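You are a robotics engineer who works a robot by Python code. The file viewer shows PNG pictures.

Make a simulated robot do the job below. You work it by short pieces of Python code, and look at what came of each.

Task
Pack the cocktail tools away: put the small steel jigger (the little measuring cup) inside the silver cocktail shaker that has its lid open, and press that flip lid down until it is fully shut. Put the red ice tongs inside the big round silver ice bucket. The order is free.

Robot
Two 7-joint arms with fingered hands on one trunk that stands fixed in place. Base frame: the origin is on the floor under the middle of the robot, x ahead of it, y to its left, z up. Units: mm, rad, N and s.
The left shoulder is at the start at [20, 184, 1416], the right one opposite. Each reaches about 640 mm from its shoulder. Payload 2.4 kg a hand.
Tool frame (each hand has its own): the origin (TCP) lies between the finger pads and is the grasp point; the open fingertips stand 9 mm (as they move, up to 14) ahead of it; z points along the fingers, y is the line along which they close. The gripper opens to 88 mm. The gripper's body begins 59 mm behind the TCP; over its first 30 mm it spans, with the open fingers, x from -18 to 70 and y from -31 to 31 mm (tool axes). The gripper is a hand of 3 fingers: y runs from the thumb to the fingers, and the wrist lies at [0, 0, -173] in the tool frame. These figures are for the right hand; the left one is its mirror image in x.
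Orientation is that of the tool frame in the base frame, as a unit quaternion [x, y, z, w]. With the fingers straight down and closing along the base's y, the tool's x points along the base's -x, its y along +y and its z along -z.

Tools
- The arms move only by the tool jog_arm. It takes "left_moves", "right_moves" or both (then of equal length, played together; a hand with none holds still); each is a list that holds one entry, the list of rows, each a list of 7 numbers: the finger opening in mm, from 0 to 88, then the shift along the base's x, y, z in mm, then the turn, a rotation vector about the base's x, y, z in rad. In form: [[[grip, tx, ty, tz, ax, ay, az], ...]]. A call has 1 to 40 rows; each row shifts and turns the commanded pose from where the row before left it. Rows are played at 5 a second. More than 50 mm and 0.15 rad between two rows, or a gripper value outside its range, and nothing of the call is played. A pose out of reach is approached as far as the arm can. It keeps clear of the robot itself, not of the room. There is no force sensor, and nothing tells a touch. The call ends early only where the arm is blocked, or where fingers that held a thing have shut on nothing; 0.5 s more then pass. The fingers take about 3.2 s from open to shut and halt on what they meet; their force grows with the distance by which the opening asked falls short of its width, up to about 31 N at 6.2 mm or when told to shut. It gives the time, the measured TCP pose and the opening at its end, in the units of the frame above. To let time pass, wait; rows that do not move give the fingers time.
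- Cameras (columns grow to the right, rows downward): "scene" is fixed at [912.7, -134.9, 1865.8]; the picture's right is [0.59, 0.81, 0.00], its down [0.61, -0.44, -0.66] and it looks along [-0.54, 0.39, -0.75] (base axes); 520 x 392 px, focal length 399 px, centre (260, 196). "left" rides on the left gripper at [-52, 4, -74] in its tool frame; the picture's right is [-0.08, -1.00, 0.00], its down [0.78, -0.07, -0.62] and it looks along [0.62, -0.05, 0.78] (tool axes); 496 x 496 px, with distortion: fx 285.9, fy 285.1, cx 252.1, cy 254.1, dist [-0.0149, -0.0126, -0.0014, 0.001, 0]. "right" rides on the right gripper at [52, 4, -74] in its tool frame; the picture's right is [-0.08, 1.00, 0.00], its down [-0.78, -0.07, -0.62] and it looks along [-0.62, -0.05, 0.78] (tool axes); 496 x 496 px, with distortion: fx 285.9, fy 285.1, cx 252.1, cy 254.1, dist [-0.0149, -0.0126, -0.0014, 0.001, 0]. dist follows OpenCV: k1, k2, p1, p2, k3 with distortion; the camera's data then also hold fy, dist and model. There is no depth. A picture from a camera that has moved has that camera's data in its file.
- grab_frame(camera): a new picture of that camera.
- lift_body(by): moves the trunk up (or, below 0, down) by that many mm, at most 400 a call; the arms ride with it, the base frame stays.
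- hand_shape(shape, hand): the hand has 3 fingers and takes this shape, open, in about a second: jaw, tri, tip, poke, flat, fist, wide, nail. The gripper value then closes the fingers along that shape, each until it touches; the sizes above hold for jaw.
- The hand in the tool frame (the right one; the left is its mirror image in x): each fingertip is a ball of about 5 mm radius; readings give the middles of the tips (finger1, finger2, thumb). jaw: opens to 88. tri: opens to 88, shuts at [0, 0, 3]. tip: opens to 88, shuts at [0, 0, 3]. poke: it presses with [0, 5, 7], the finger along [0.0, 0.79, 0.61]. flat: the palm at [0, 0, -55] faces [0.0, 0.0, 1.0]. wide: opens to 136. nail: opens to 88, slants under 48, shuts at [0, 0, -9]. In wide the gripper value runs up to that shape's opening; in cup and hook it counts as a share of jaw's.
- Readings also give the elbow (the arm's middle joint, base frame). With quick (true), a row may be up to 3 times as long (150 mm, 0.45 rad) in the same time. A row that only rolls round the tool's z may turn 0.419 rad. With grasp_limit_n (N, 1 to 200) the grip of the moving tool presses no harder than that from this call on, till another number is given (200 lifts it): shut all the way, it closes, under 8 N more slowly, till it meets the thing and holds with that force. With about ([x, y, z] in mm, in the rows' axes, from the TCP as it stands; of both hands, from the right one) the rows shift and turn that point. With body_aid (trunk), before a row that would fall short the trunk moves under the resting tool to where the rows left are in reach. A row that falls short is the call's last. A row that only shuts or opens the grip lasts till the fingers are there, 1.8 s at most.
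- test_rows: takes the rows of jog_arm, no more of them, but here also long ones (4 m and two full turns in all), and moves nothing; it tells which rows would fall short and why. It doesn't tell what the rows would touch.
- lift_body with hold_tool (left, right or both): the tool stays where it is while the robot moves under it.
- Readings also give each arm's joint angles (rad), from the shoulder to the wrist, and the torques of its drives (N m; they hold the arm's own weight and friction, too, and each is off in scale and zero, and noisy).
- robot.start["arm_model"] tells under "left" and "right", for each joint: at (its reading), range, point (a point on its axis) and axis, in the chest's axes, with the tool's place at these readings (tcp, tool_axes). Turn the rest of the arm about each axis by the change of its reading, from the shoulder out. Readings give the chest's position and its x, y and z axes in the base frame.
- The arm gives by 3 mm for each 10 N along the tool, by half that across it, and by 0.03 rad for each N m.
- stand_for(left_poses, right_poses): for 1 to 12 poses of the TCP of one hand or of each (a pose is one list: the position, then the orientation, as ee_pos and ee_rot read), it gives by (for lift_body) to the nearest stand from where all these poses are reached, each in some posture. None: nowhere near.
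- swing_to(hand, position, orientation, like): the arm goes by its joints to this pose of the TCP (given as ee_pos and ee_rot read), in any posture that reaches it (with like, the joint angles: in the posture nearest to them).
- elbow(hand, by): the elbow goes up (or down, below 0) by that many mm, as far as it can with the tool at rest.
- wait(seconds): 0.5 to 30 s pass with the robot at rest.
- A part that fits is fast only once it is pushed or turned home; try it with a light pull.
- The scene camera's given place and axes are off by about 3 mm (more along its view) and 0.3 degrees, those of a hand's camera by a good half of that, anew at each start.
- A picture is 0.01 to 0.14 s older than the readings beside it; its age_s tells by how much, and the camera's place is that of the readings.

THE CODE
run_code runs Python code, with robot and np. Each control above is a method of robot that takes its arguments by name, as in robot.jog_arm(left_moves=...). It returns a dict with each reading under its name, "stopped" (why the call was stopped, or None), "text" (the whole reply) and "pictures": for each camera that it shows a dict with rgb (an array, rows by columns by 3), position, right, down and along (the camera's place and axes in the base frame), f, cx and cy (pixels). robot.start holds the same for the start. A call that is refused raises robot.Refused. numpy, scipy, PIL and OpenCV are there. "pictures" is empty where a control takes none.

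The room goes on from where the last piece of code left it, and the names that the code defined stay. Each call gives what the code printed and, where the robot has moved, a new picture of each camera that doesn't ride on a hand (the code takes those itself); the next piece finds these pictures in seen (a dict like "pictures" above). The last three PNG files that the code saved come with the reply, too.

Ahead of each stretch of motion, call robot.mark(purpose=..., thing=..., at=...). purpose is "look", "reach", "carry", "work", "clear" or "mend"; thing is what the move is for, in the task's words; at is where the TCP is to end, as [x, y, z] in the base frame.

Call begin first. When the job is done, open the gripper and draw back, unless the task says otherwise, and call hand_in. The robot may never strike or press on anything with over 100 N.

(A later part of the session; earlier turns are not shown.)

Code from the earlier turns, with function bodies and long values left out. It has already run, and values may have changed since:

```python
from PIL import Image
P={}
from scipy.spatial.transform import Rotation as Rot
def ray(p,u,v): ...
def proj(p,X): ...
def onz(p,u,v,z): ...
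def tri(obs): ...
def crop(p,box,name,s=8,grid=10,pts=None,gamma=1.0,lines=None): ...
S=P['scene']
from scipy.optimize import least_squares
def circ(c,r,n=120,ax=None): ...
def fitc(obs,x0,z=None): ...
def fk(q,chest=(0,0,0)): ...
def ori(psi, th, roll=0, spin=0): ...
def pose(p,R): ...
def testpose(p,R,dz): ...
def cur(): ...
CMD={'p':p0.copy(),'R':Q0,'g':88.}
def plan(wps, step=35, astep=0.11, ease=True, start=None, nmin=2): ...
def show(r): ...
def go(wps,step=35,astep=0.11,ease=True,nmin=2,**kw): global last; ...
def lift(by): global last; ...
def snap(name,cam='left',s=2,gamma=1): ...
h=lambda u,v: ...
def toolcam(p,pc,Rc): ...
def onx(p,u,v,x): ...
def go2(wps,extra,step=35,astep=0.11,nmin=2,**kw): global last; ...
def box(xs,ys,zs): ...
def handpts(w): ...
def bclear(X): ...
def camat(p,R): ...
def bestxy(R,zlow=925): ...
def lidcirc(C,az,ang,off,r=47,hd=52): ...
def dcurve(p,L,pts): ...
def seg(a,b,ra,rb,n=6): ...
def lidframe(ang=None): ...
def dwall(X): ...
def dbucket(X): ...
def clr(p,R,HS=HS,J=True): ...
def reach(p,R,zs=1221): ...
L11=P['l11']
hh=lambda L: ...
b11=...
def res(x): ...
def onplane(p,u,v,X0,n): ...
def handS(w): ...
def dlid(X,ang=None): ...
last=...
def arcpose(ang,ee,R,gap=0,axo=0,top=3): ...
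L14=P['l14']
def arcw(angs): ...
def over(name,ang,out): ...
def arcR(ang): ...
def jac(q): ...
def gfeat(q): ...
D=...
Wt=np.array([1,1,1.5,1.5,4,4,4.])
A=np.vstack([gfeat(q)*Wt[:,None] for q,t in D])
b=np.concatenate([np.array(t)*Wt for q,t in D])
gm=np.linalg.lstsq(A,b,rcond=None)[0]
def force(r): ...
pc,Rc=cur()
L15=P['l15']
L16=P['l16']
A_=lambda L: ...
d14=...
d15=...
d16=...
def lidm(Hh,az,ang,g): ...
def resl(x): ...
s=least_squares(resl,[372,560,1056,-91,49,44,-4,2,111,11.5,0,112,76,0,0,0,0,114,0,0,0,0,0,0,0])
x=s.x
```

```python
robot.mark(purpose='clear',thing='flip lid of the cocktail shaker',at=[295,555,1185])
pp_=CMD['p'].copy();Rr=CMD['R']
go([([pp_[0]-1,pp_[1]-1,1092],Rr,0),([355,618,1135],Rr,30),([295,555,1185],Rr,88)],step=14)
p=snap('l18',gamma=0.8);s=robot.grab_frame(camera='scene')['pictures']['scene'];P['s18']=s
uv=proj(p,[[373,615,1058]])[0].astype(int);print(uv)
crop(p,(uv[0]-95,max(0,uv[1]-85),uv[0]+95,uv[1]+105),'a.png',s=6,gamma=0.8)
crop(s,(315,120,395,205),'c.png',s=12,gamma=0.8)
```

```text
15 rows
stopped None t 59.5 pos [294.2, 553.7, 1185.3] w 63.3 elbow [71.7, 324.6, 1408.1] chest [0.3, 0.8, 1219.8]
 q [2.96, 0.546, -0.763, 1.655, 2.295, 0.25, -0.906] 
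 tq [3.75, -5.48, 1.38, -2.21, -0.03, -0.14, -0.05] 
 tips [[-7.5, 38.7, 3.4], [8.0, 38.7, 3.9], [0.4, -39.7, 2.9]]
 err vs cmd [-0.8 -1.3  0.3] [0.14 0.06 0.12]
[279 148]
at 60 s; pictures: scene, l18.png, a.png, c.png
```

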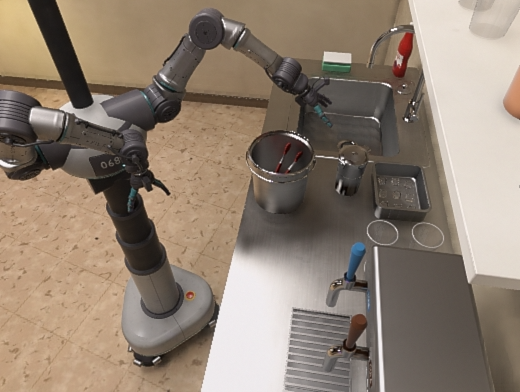

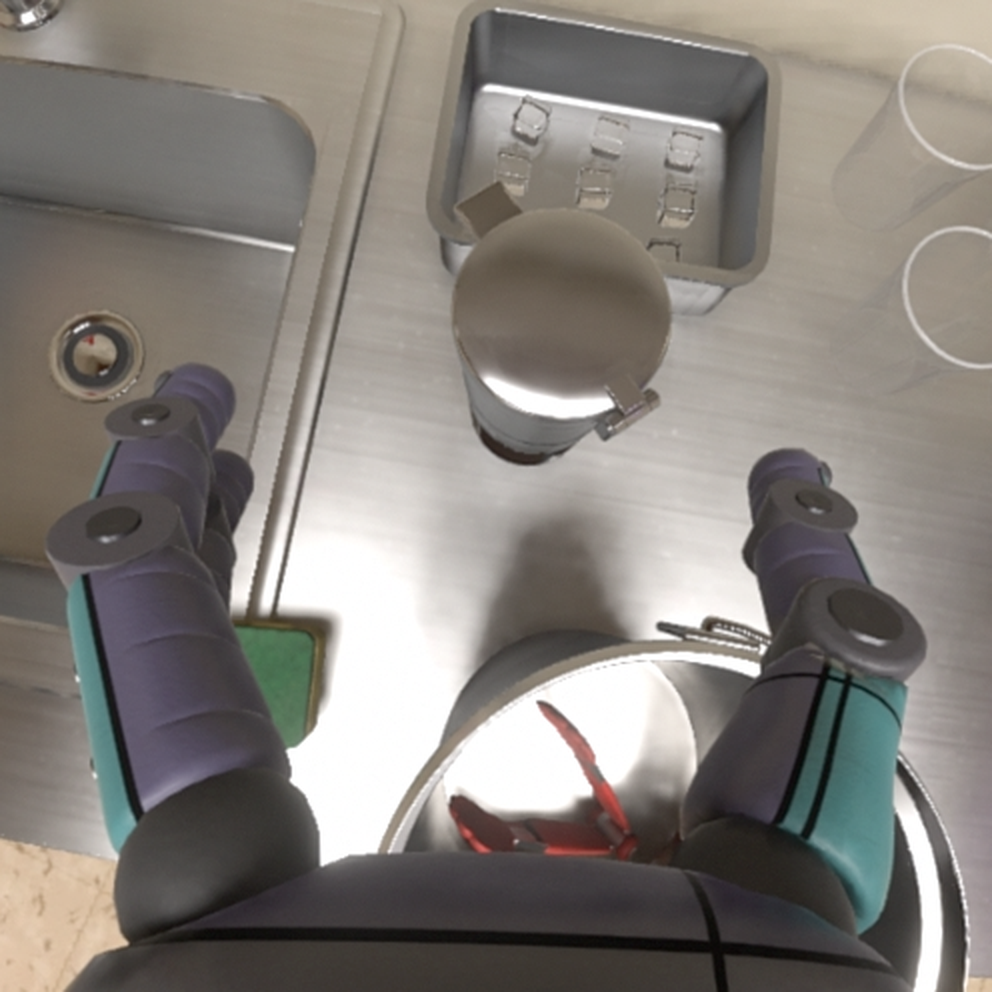

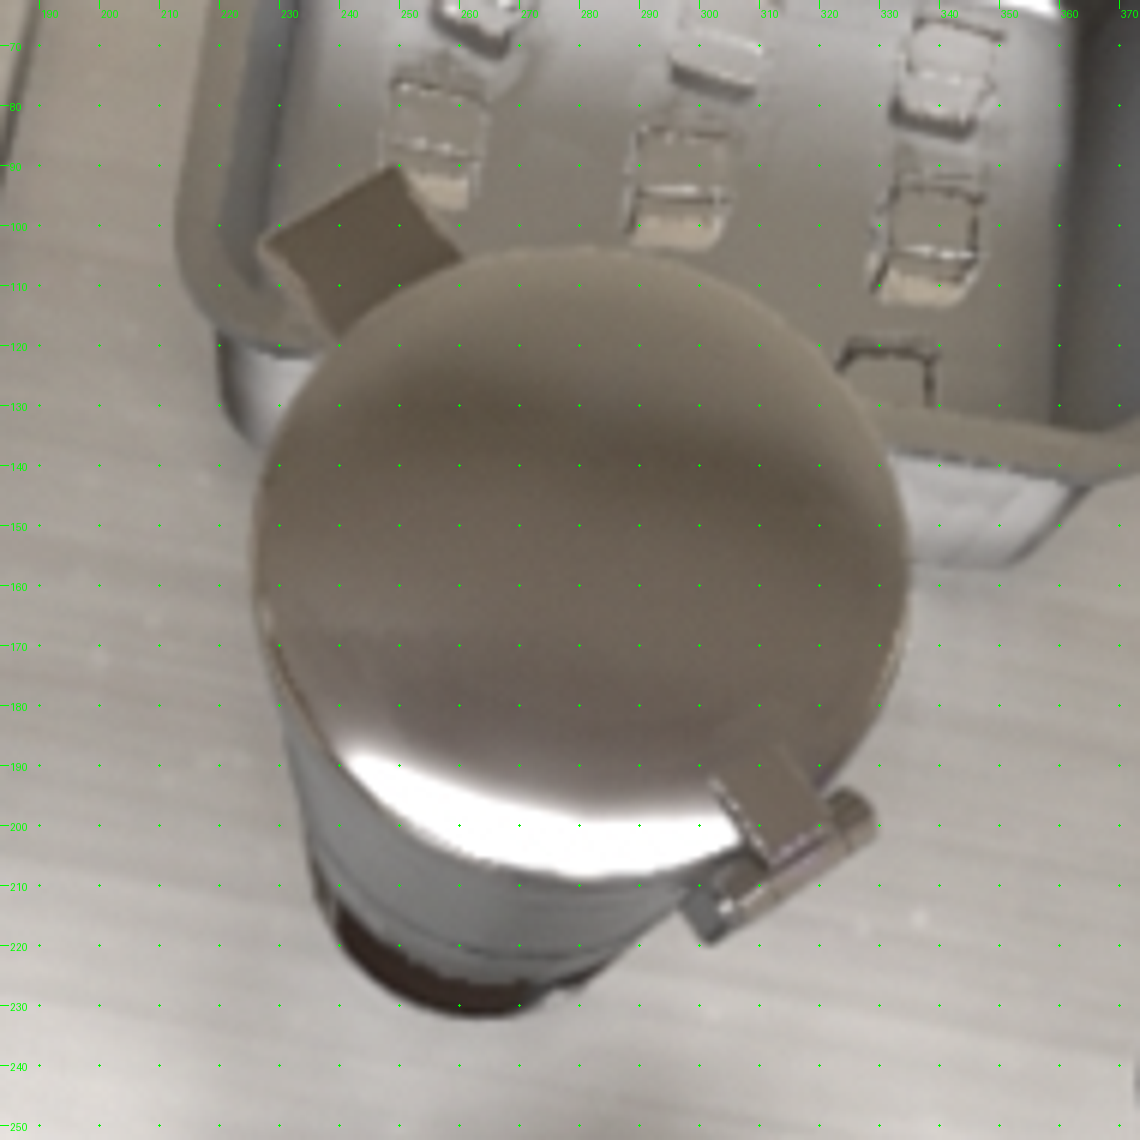

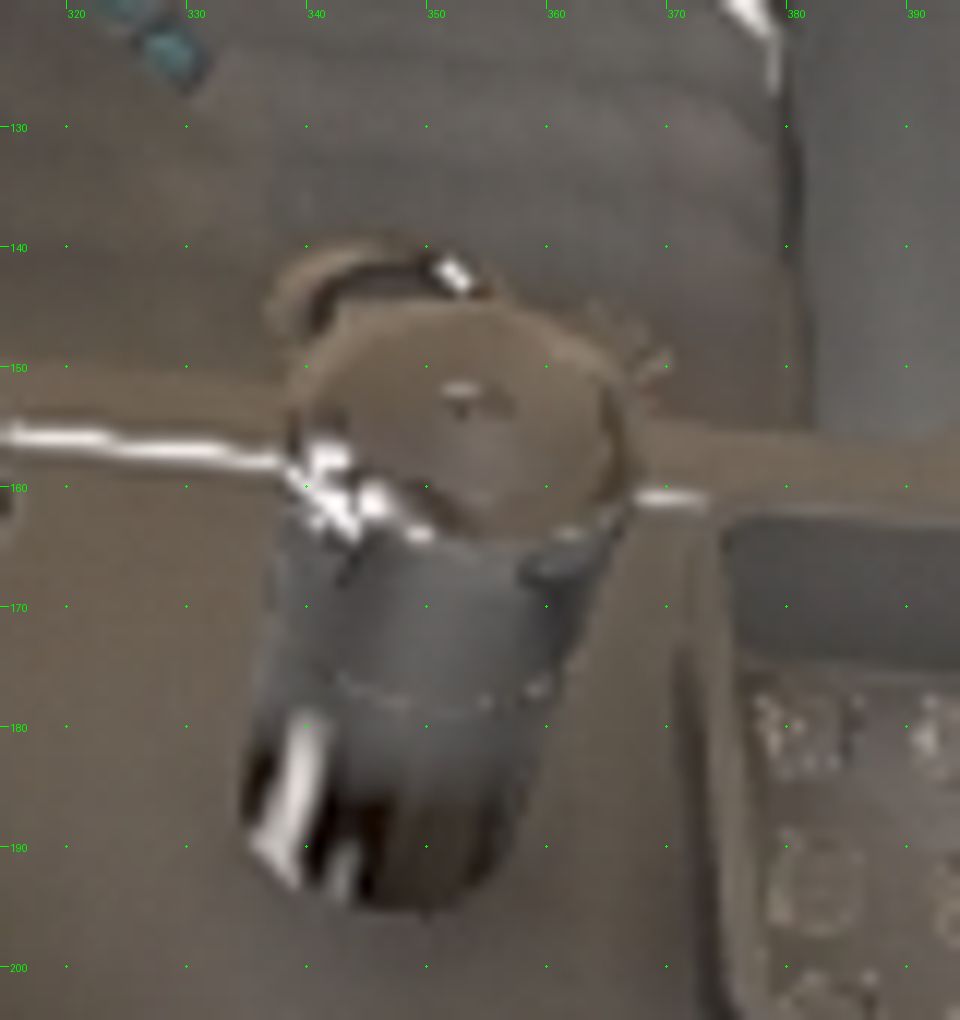

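```python
L18=P['l18']
d18=dict(tab=A_([(226.5,102.5),(250,89.7)]),side=A_([(239.5,119),(261,105.5)]),top=A_([(226,150),(230,131),(240,118.5),(261,105.7),(280,103.2),(300,107.3),(318,119.5),(330,136),(335,157),(331.5,177),(321,192)]),hinge=A_([(301,216.5),(328,197.5)]))
def resl2(x,same):
    Hh=x[:3];az=x[3];g=x[4:11];o=x[18:20];out=[]
    m=lidm(Hh+np.r_[x[14:16],0],az+x[16],x[13] if same else x[25],g)
    for k,v in d18.items():
        v=v+o+x[26:28]
        if k=='tab': out.append(2*(proj(L18,m['tab'])-v).ravel())
        elif k=='side': out+=[2*dcurve(L18,m['sides'][i],v[i:i+1]) for i in (0,1)]
        else: out.append(2*dcurve(L18,m[k],v))
    return np.r_[resl(x[:25]),np.concatenate(out),x[26:28]]
for same in [True,False]:
    s2=least_squares(resl2,np.r_[x,0,0,0],args=(same,));print(same,'lid angle pressed',s2.x[13].round(2),'released',s2.x[25].round(2),'hinge',s2.x[:3],s2.x[4:11],np.std(s2.fun))
print('tab',tri([(L16,169.5,191),(L18,226.5,102.5)]),tri([(L16,218.5,158.7),(L18,250,89.7)]))
print('lid edge',fitc([(L16,*q) for q in d16['top']]+[(L18,*q) for q in d18['top']],[373,609,43,1058])[0])
print('tongs tips',tri([(P['s18'],289.5+2,142.3),(L18,*h(452,797))]),tri([(P['s18'],301.8+2,150.3),(L18,*h(539,701))]))
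s=robot.grab_frame(camera='scene');print(s['text'][:300])
a=np.hstack([S['rgb'][40:392,190:480],s['pictures']['scene']['rgb'][40:392,190:480]]);Image.fromarray(a).resize((a.shape[1]*3,a.shape[0]*3),Image.LANCZOS).save('cmp.png')
```

```text
True lid angle pressed 0.84 released -14040.15 hinge [ 370.99  562.48 1056.79] [ 49.51  43.72  -3.93   1.86 109.68  11.24   1.2 ] 0.9235084374794502
False lid angle pressed 0.66 released 0.93 hinge [ 371.01  562.52 1056.93] [ 49.44  43.69  -3.87   1.93 109.57  11.24   1.27] 0.9259371474173143
tab (array([ 361.77,  672.45, 1054.77]), [0.4, 0.4]) (array([ 385.92,  673.52, 1051.77]), [0.1, 0.1])
lid edge [ 372.47  610.51   44.38 1057.31]
tongs tips (array([ 227.36,  482.57, 1066.6 ]), [4.3, 4.3]) (array([ 272.79,  491.56, 1064.47]), [2.7, 2.7])
taken
at 60 s; pictures: cmp.png
```

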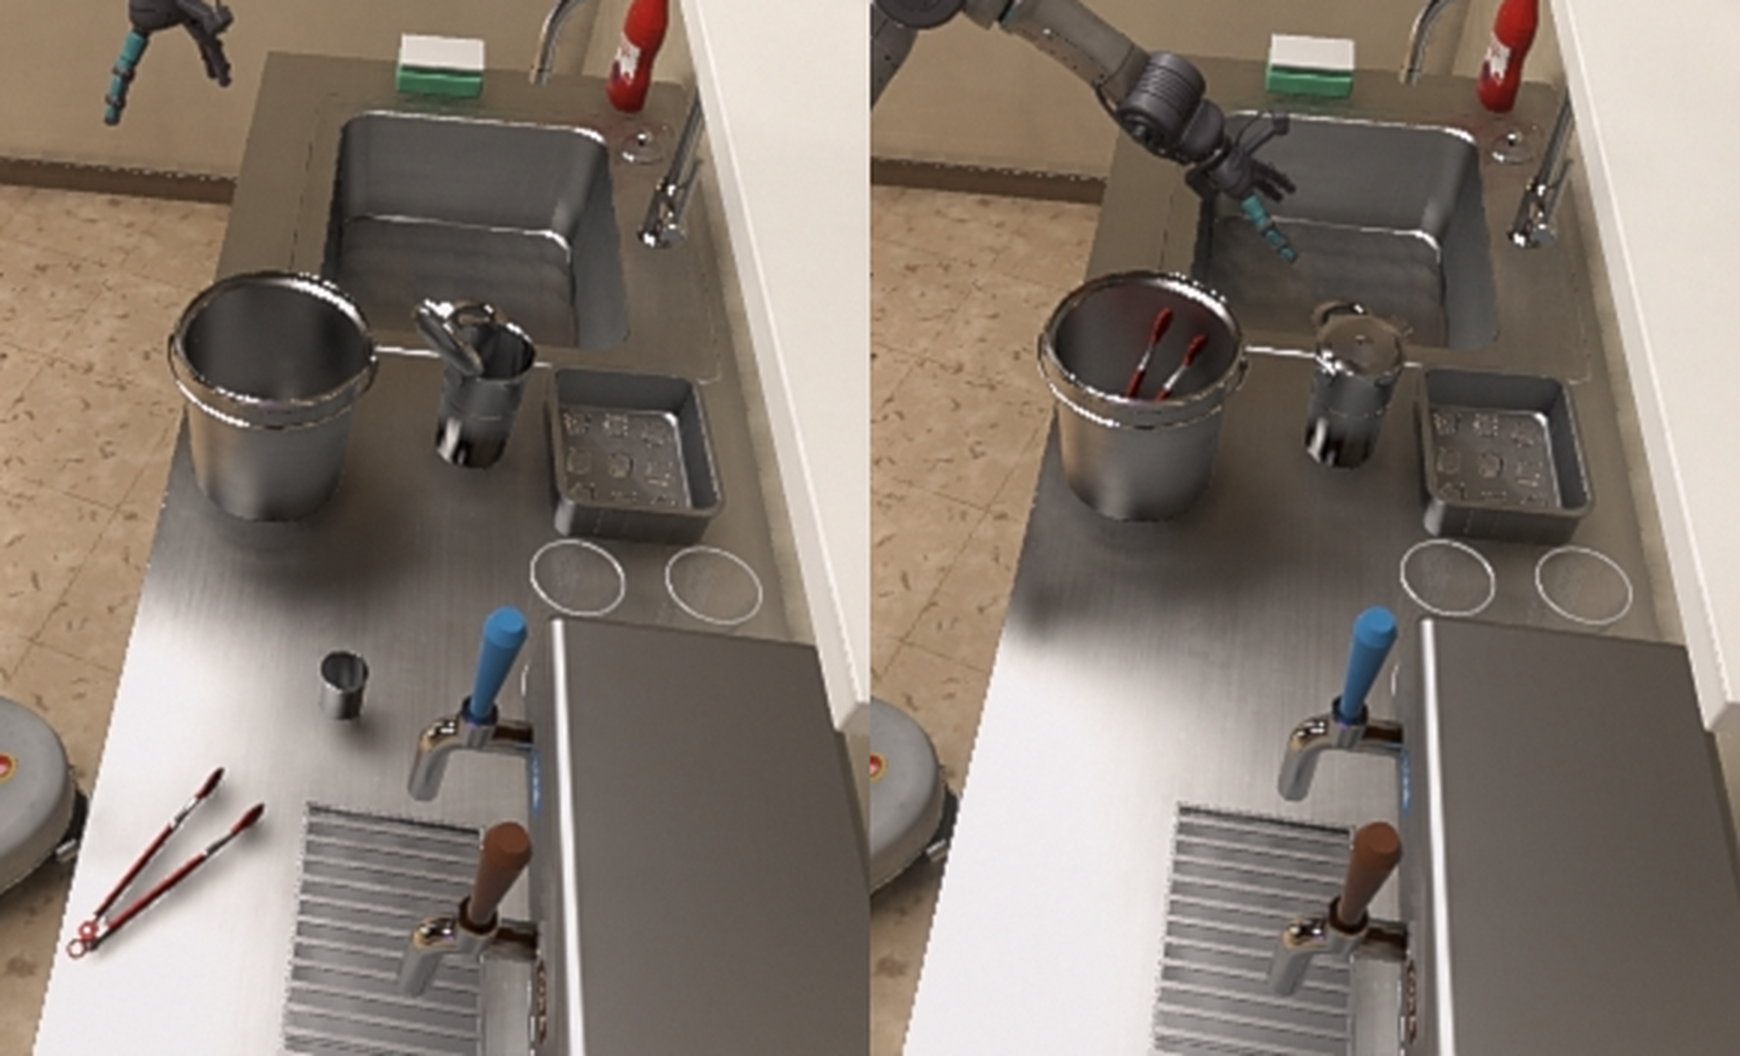

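Request:
hand_in()

```text
Handed in.
```

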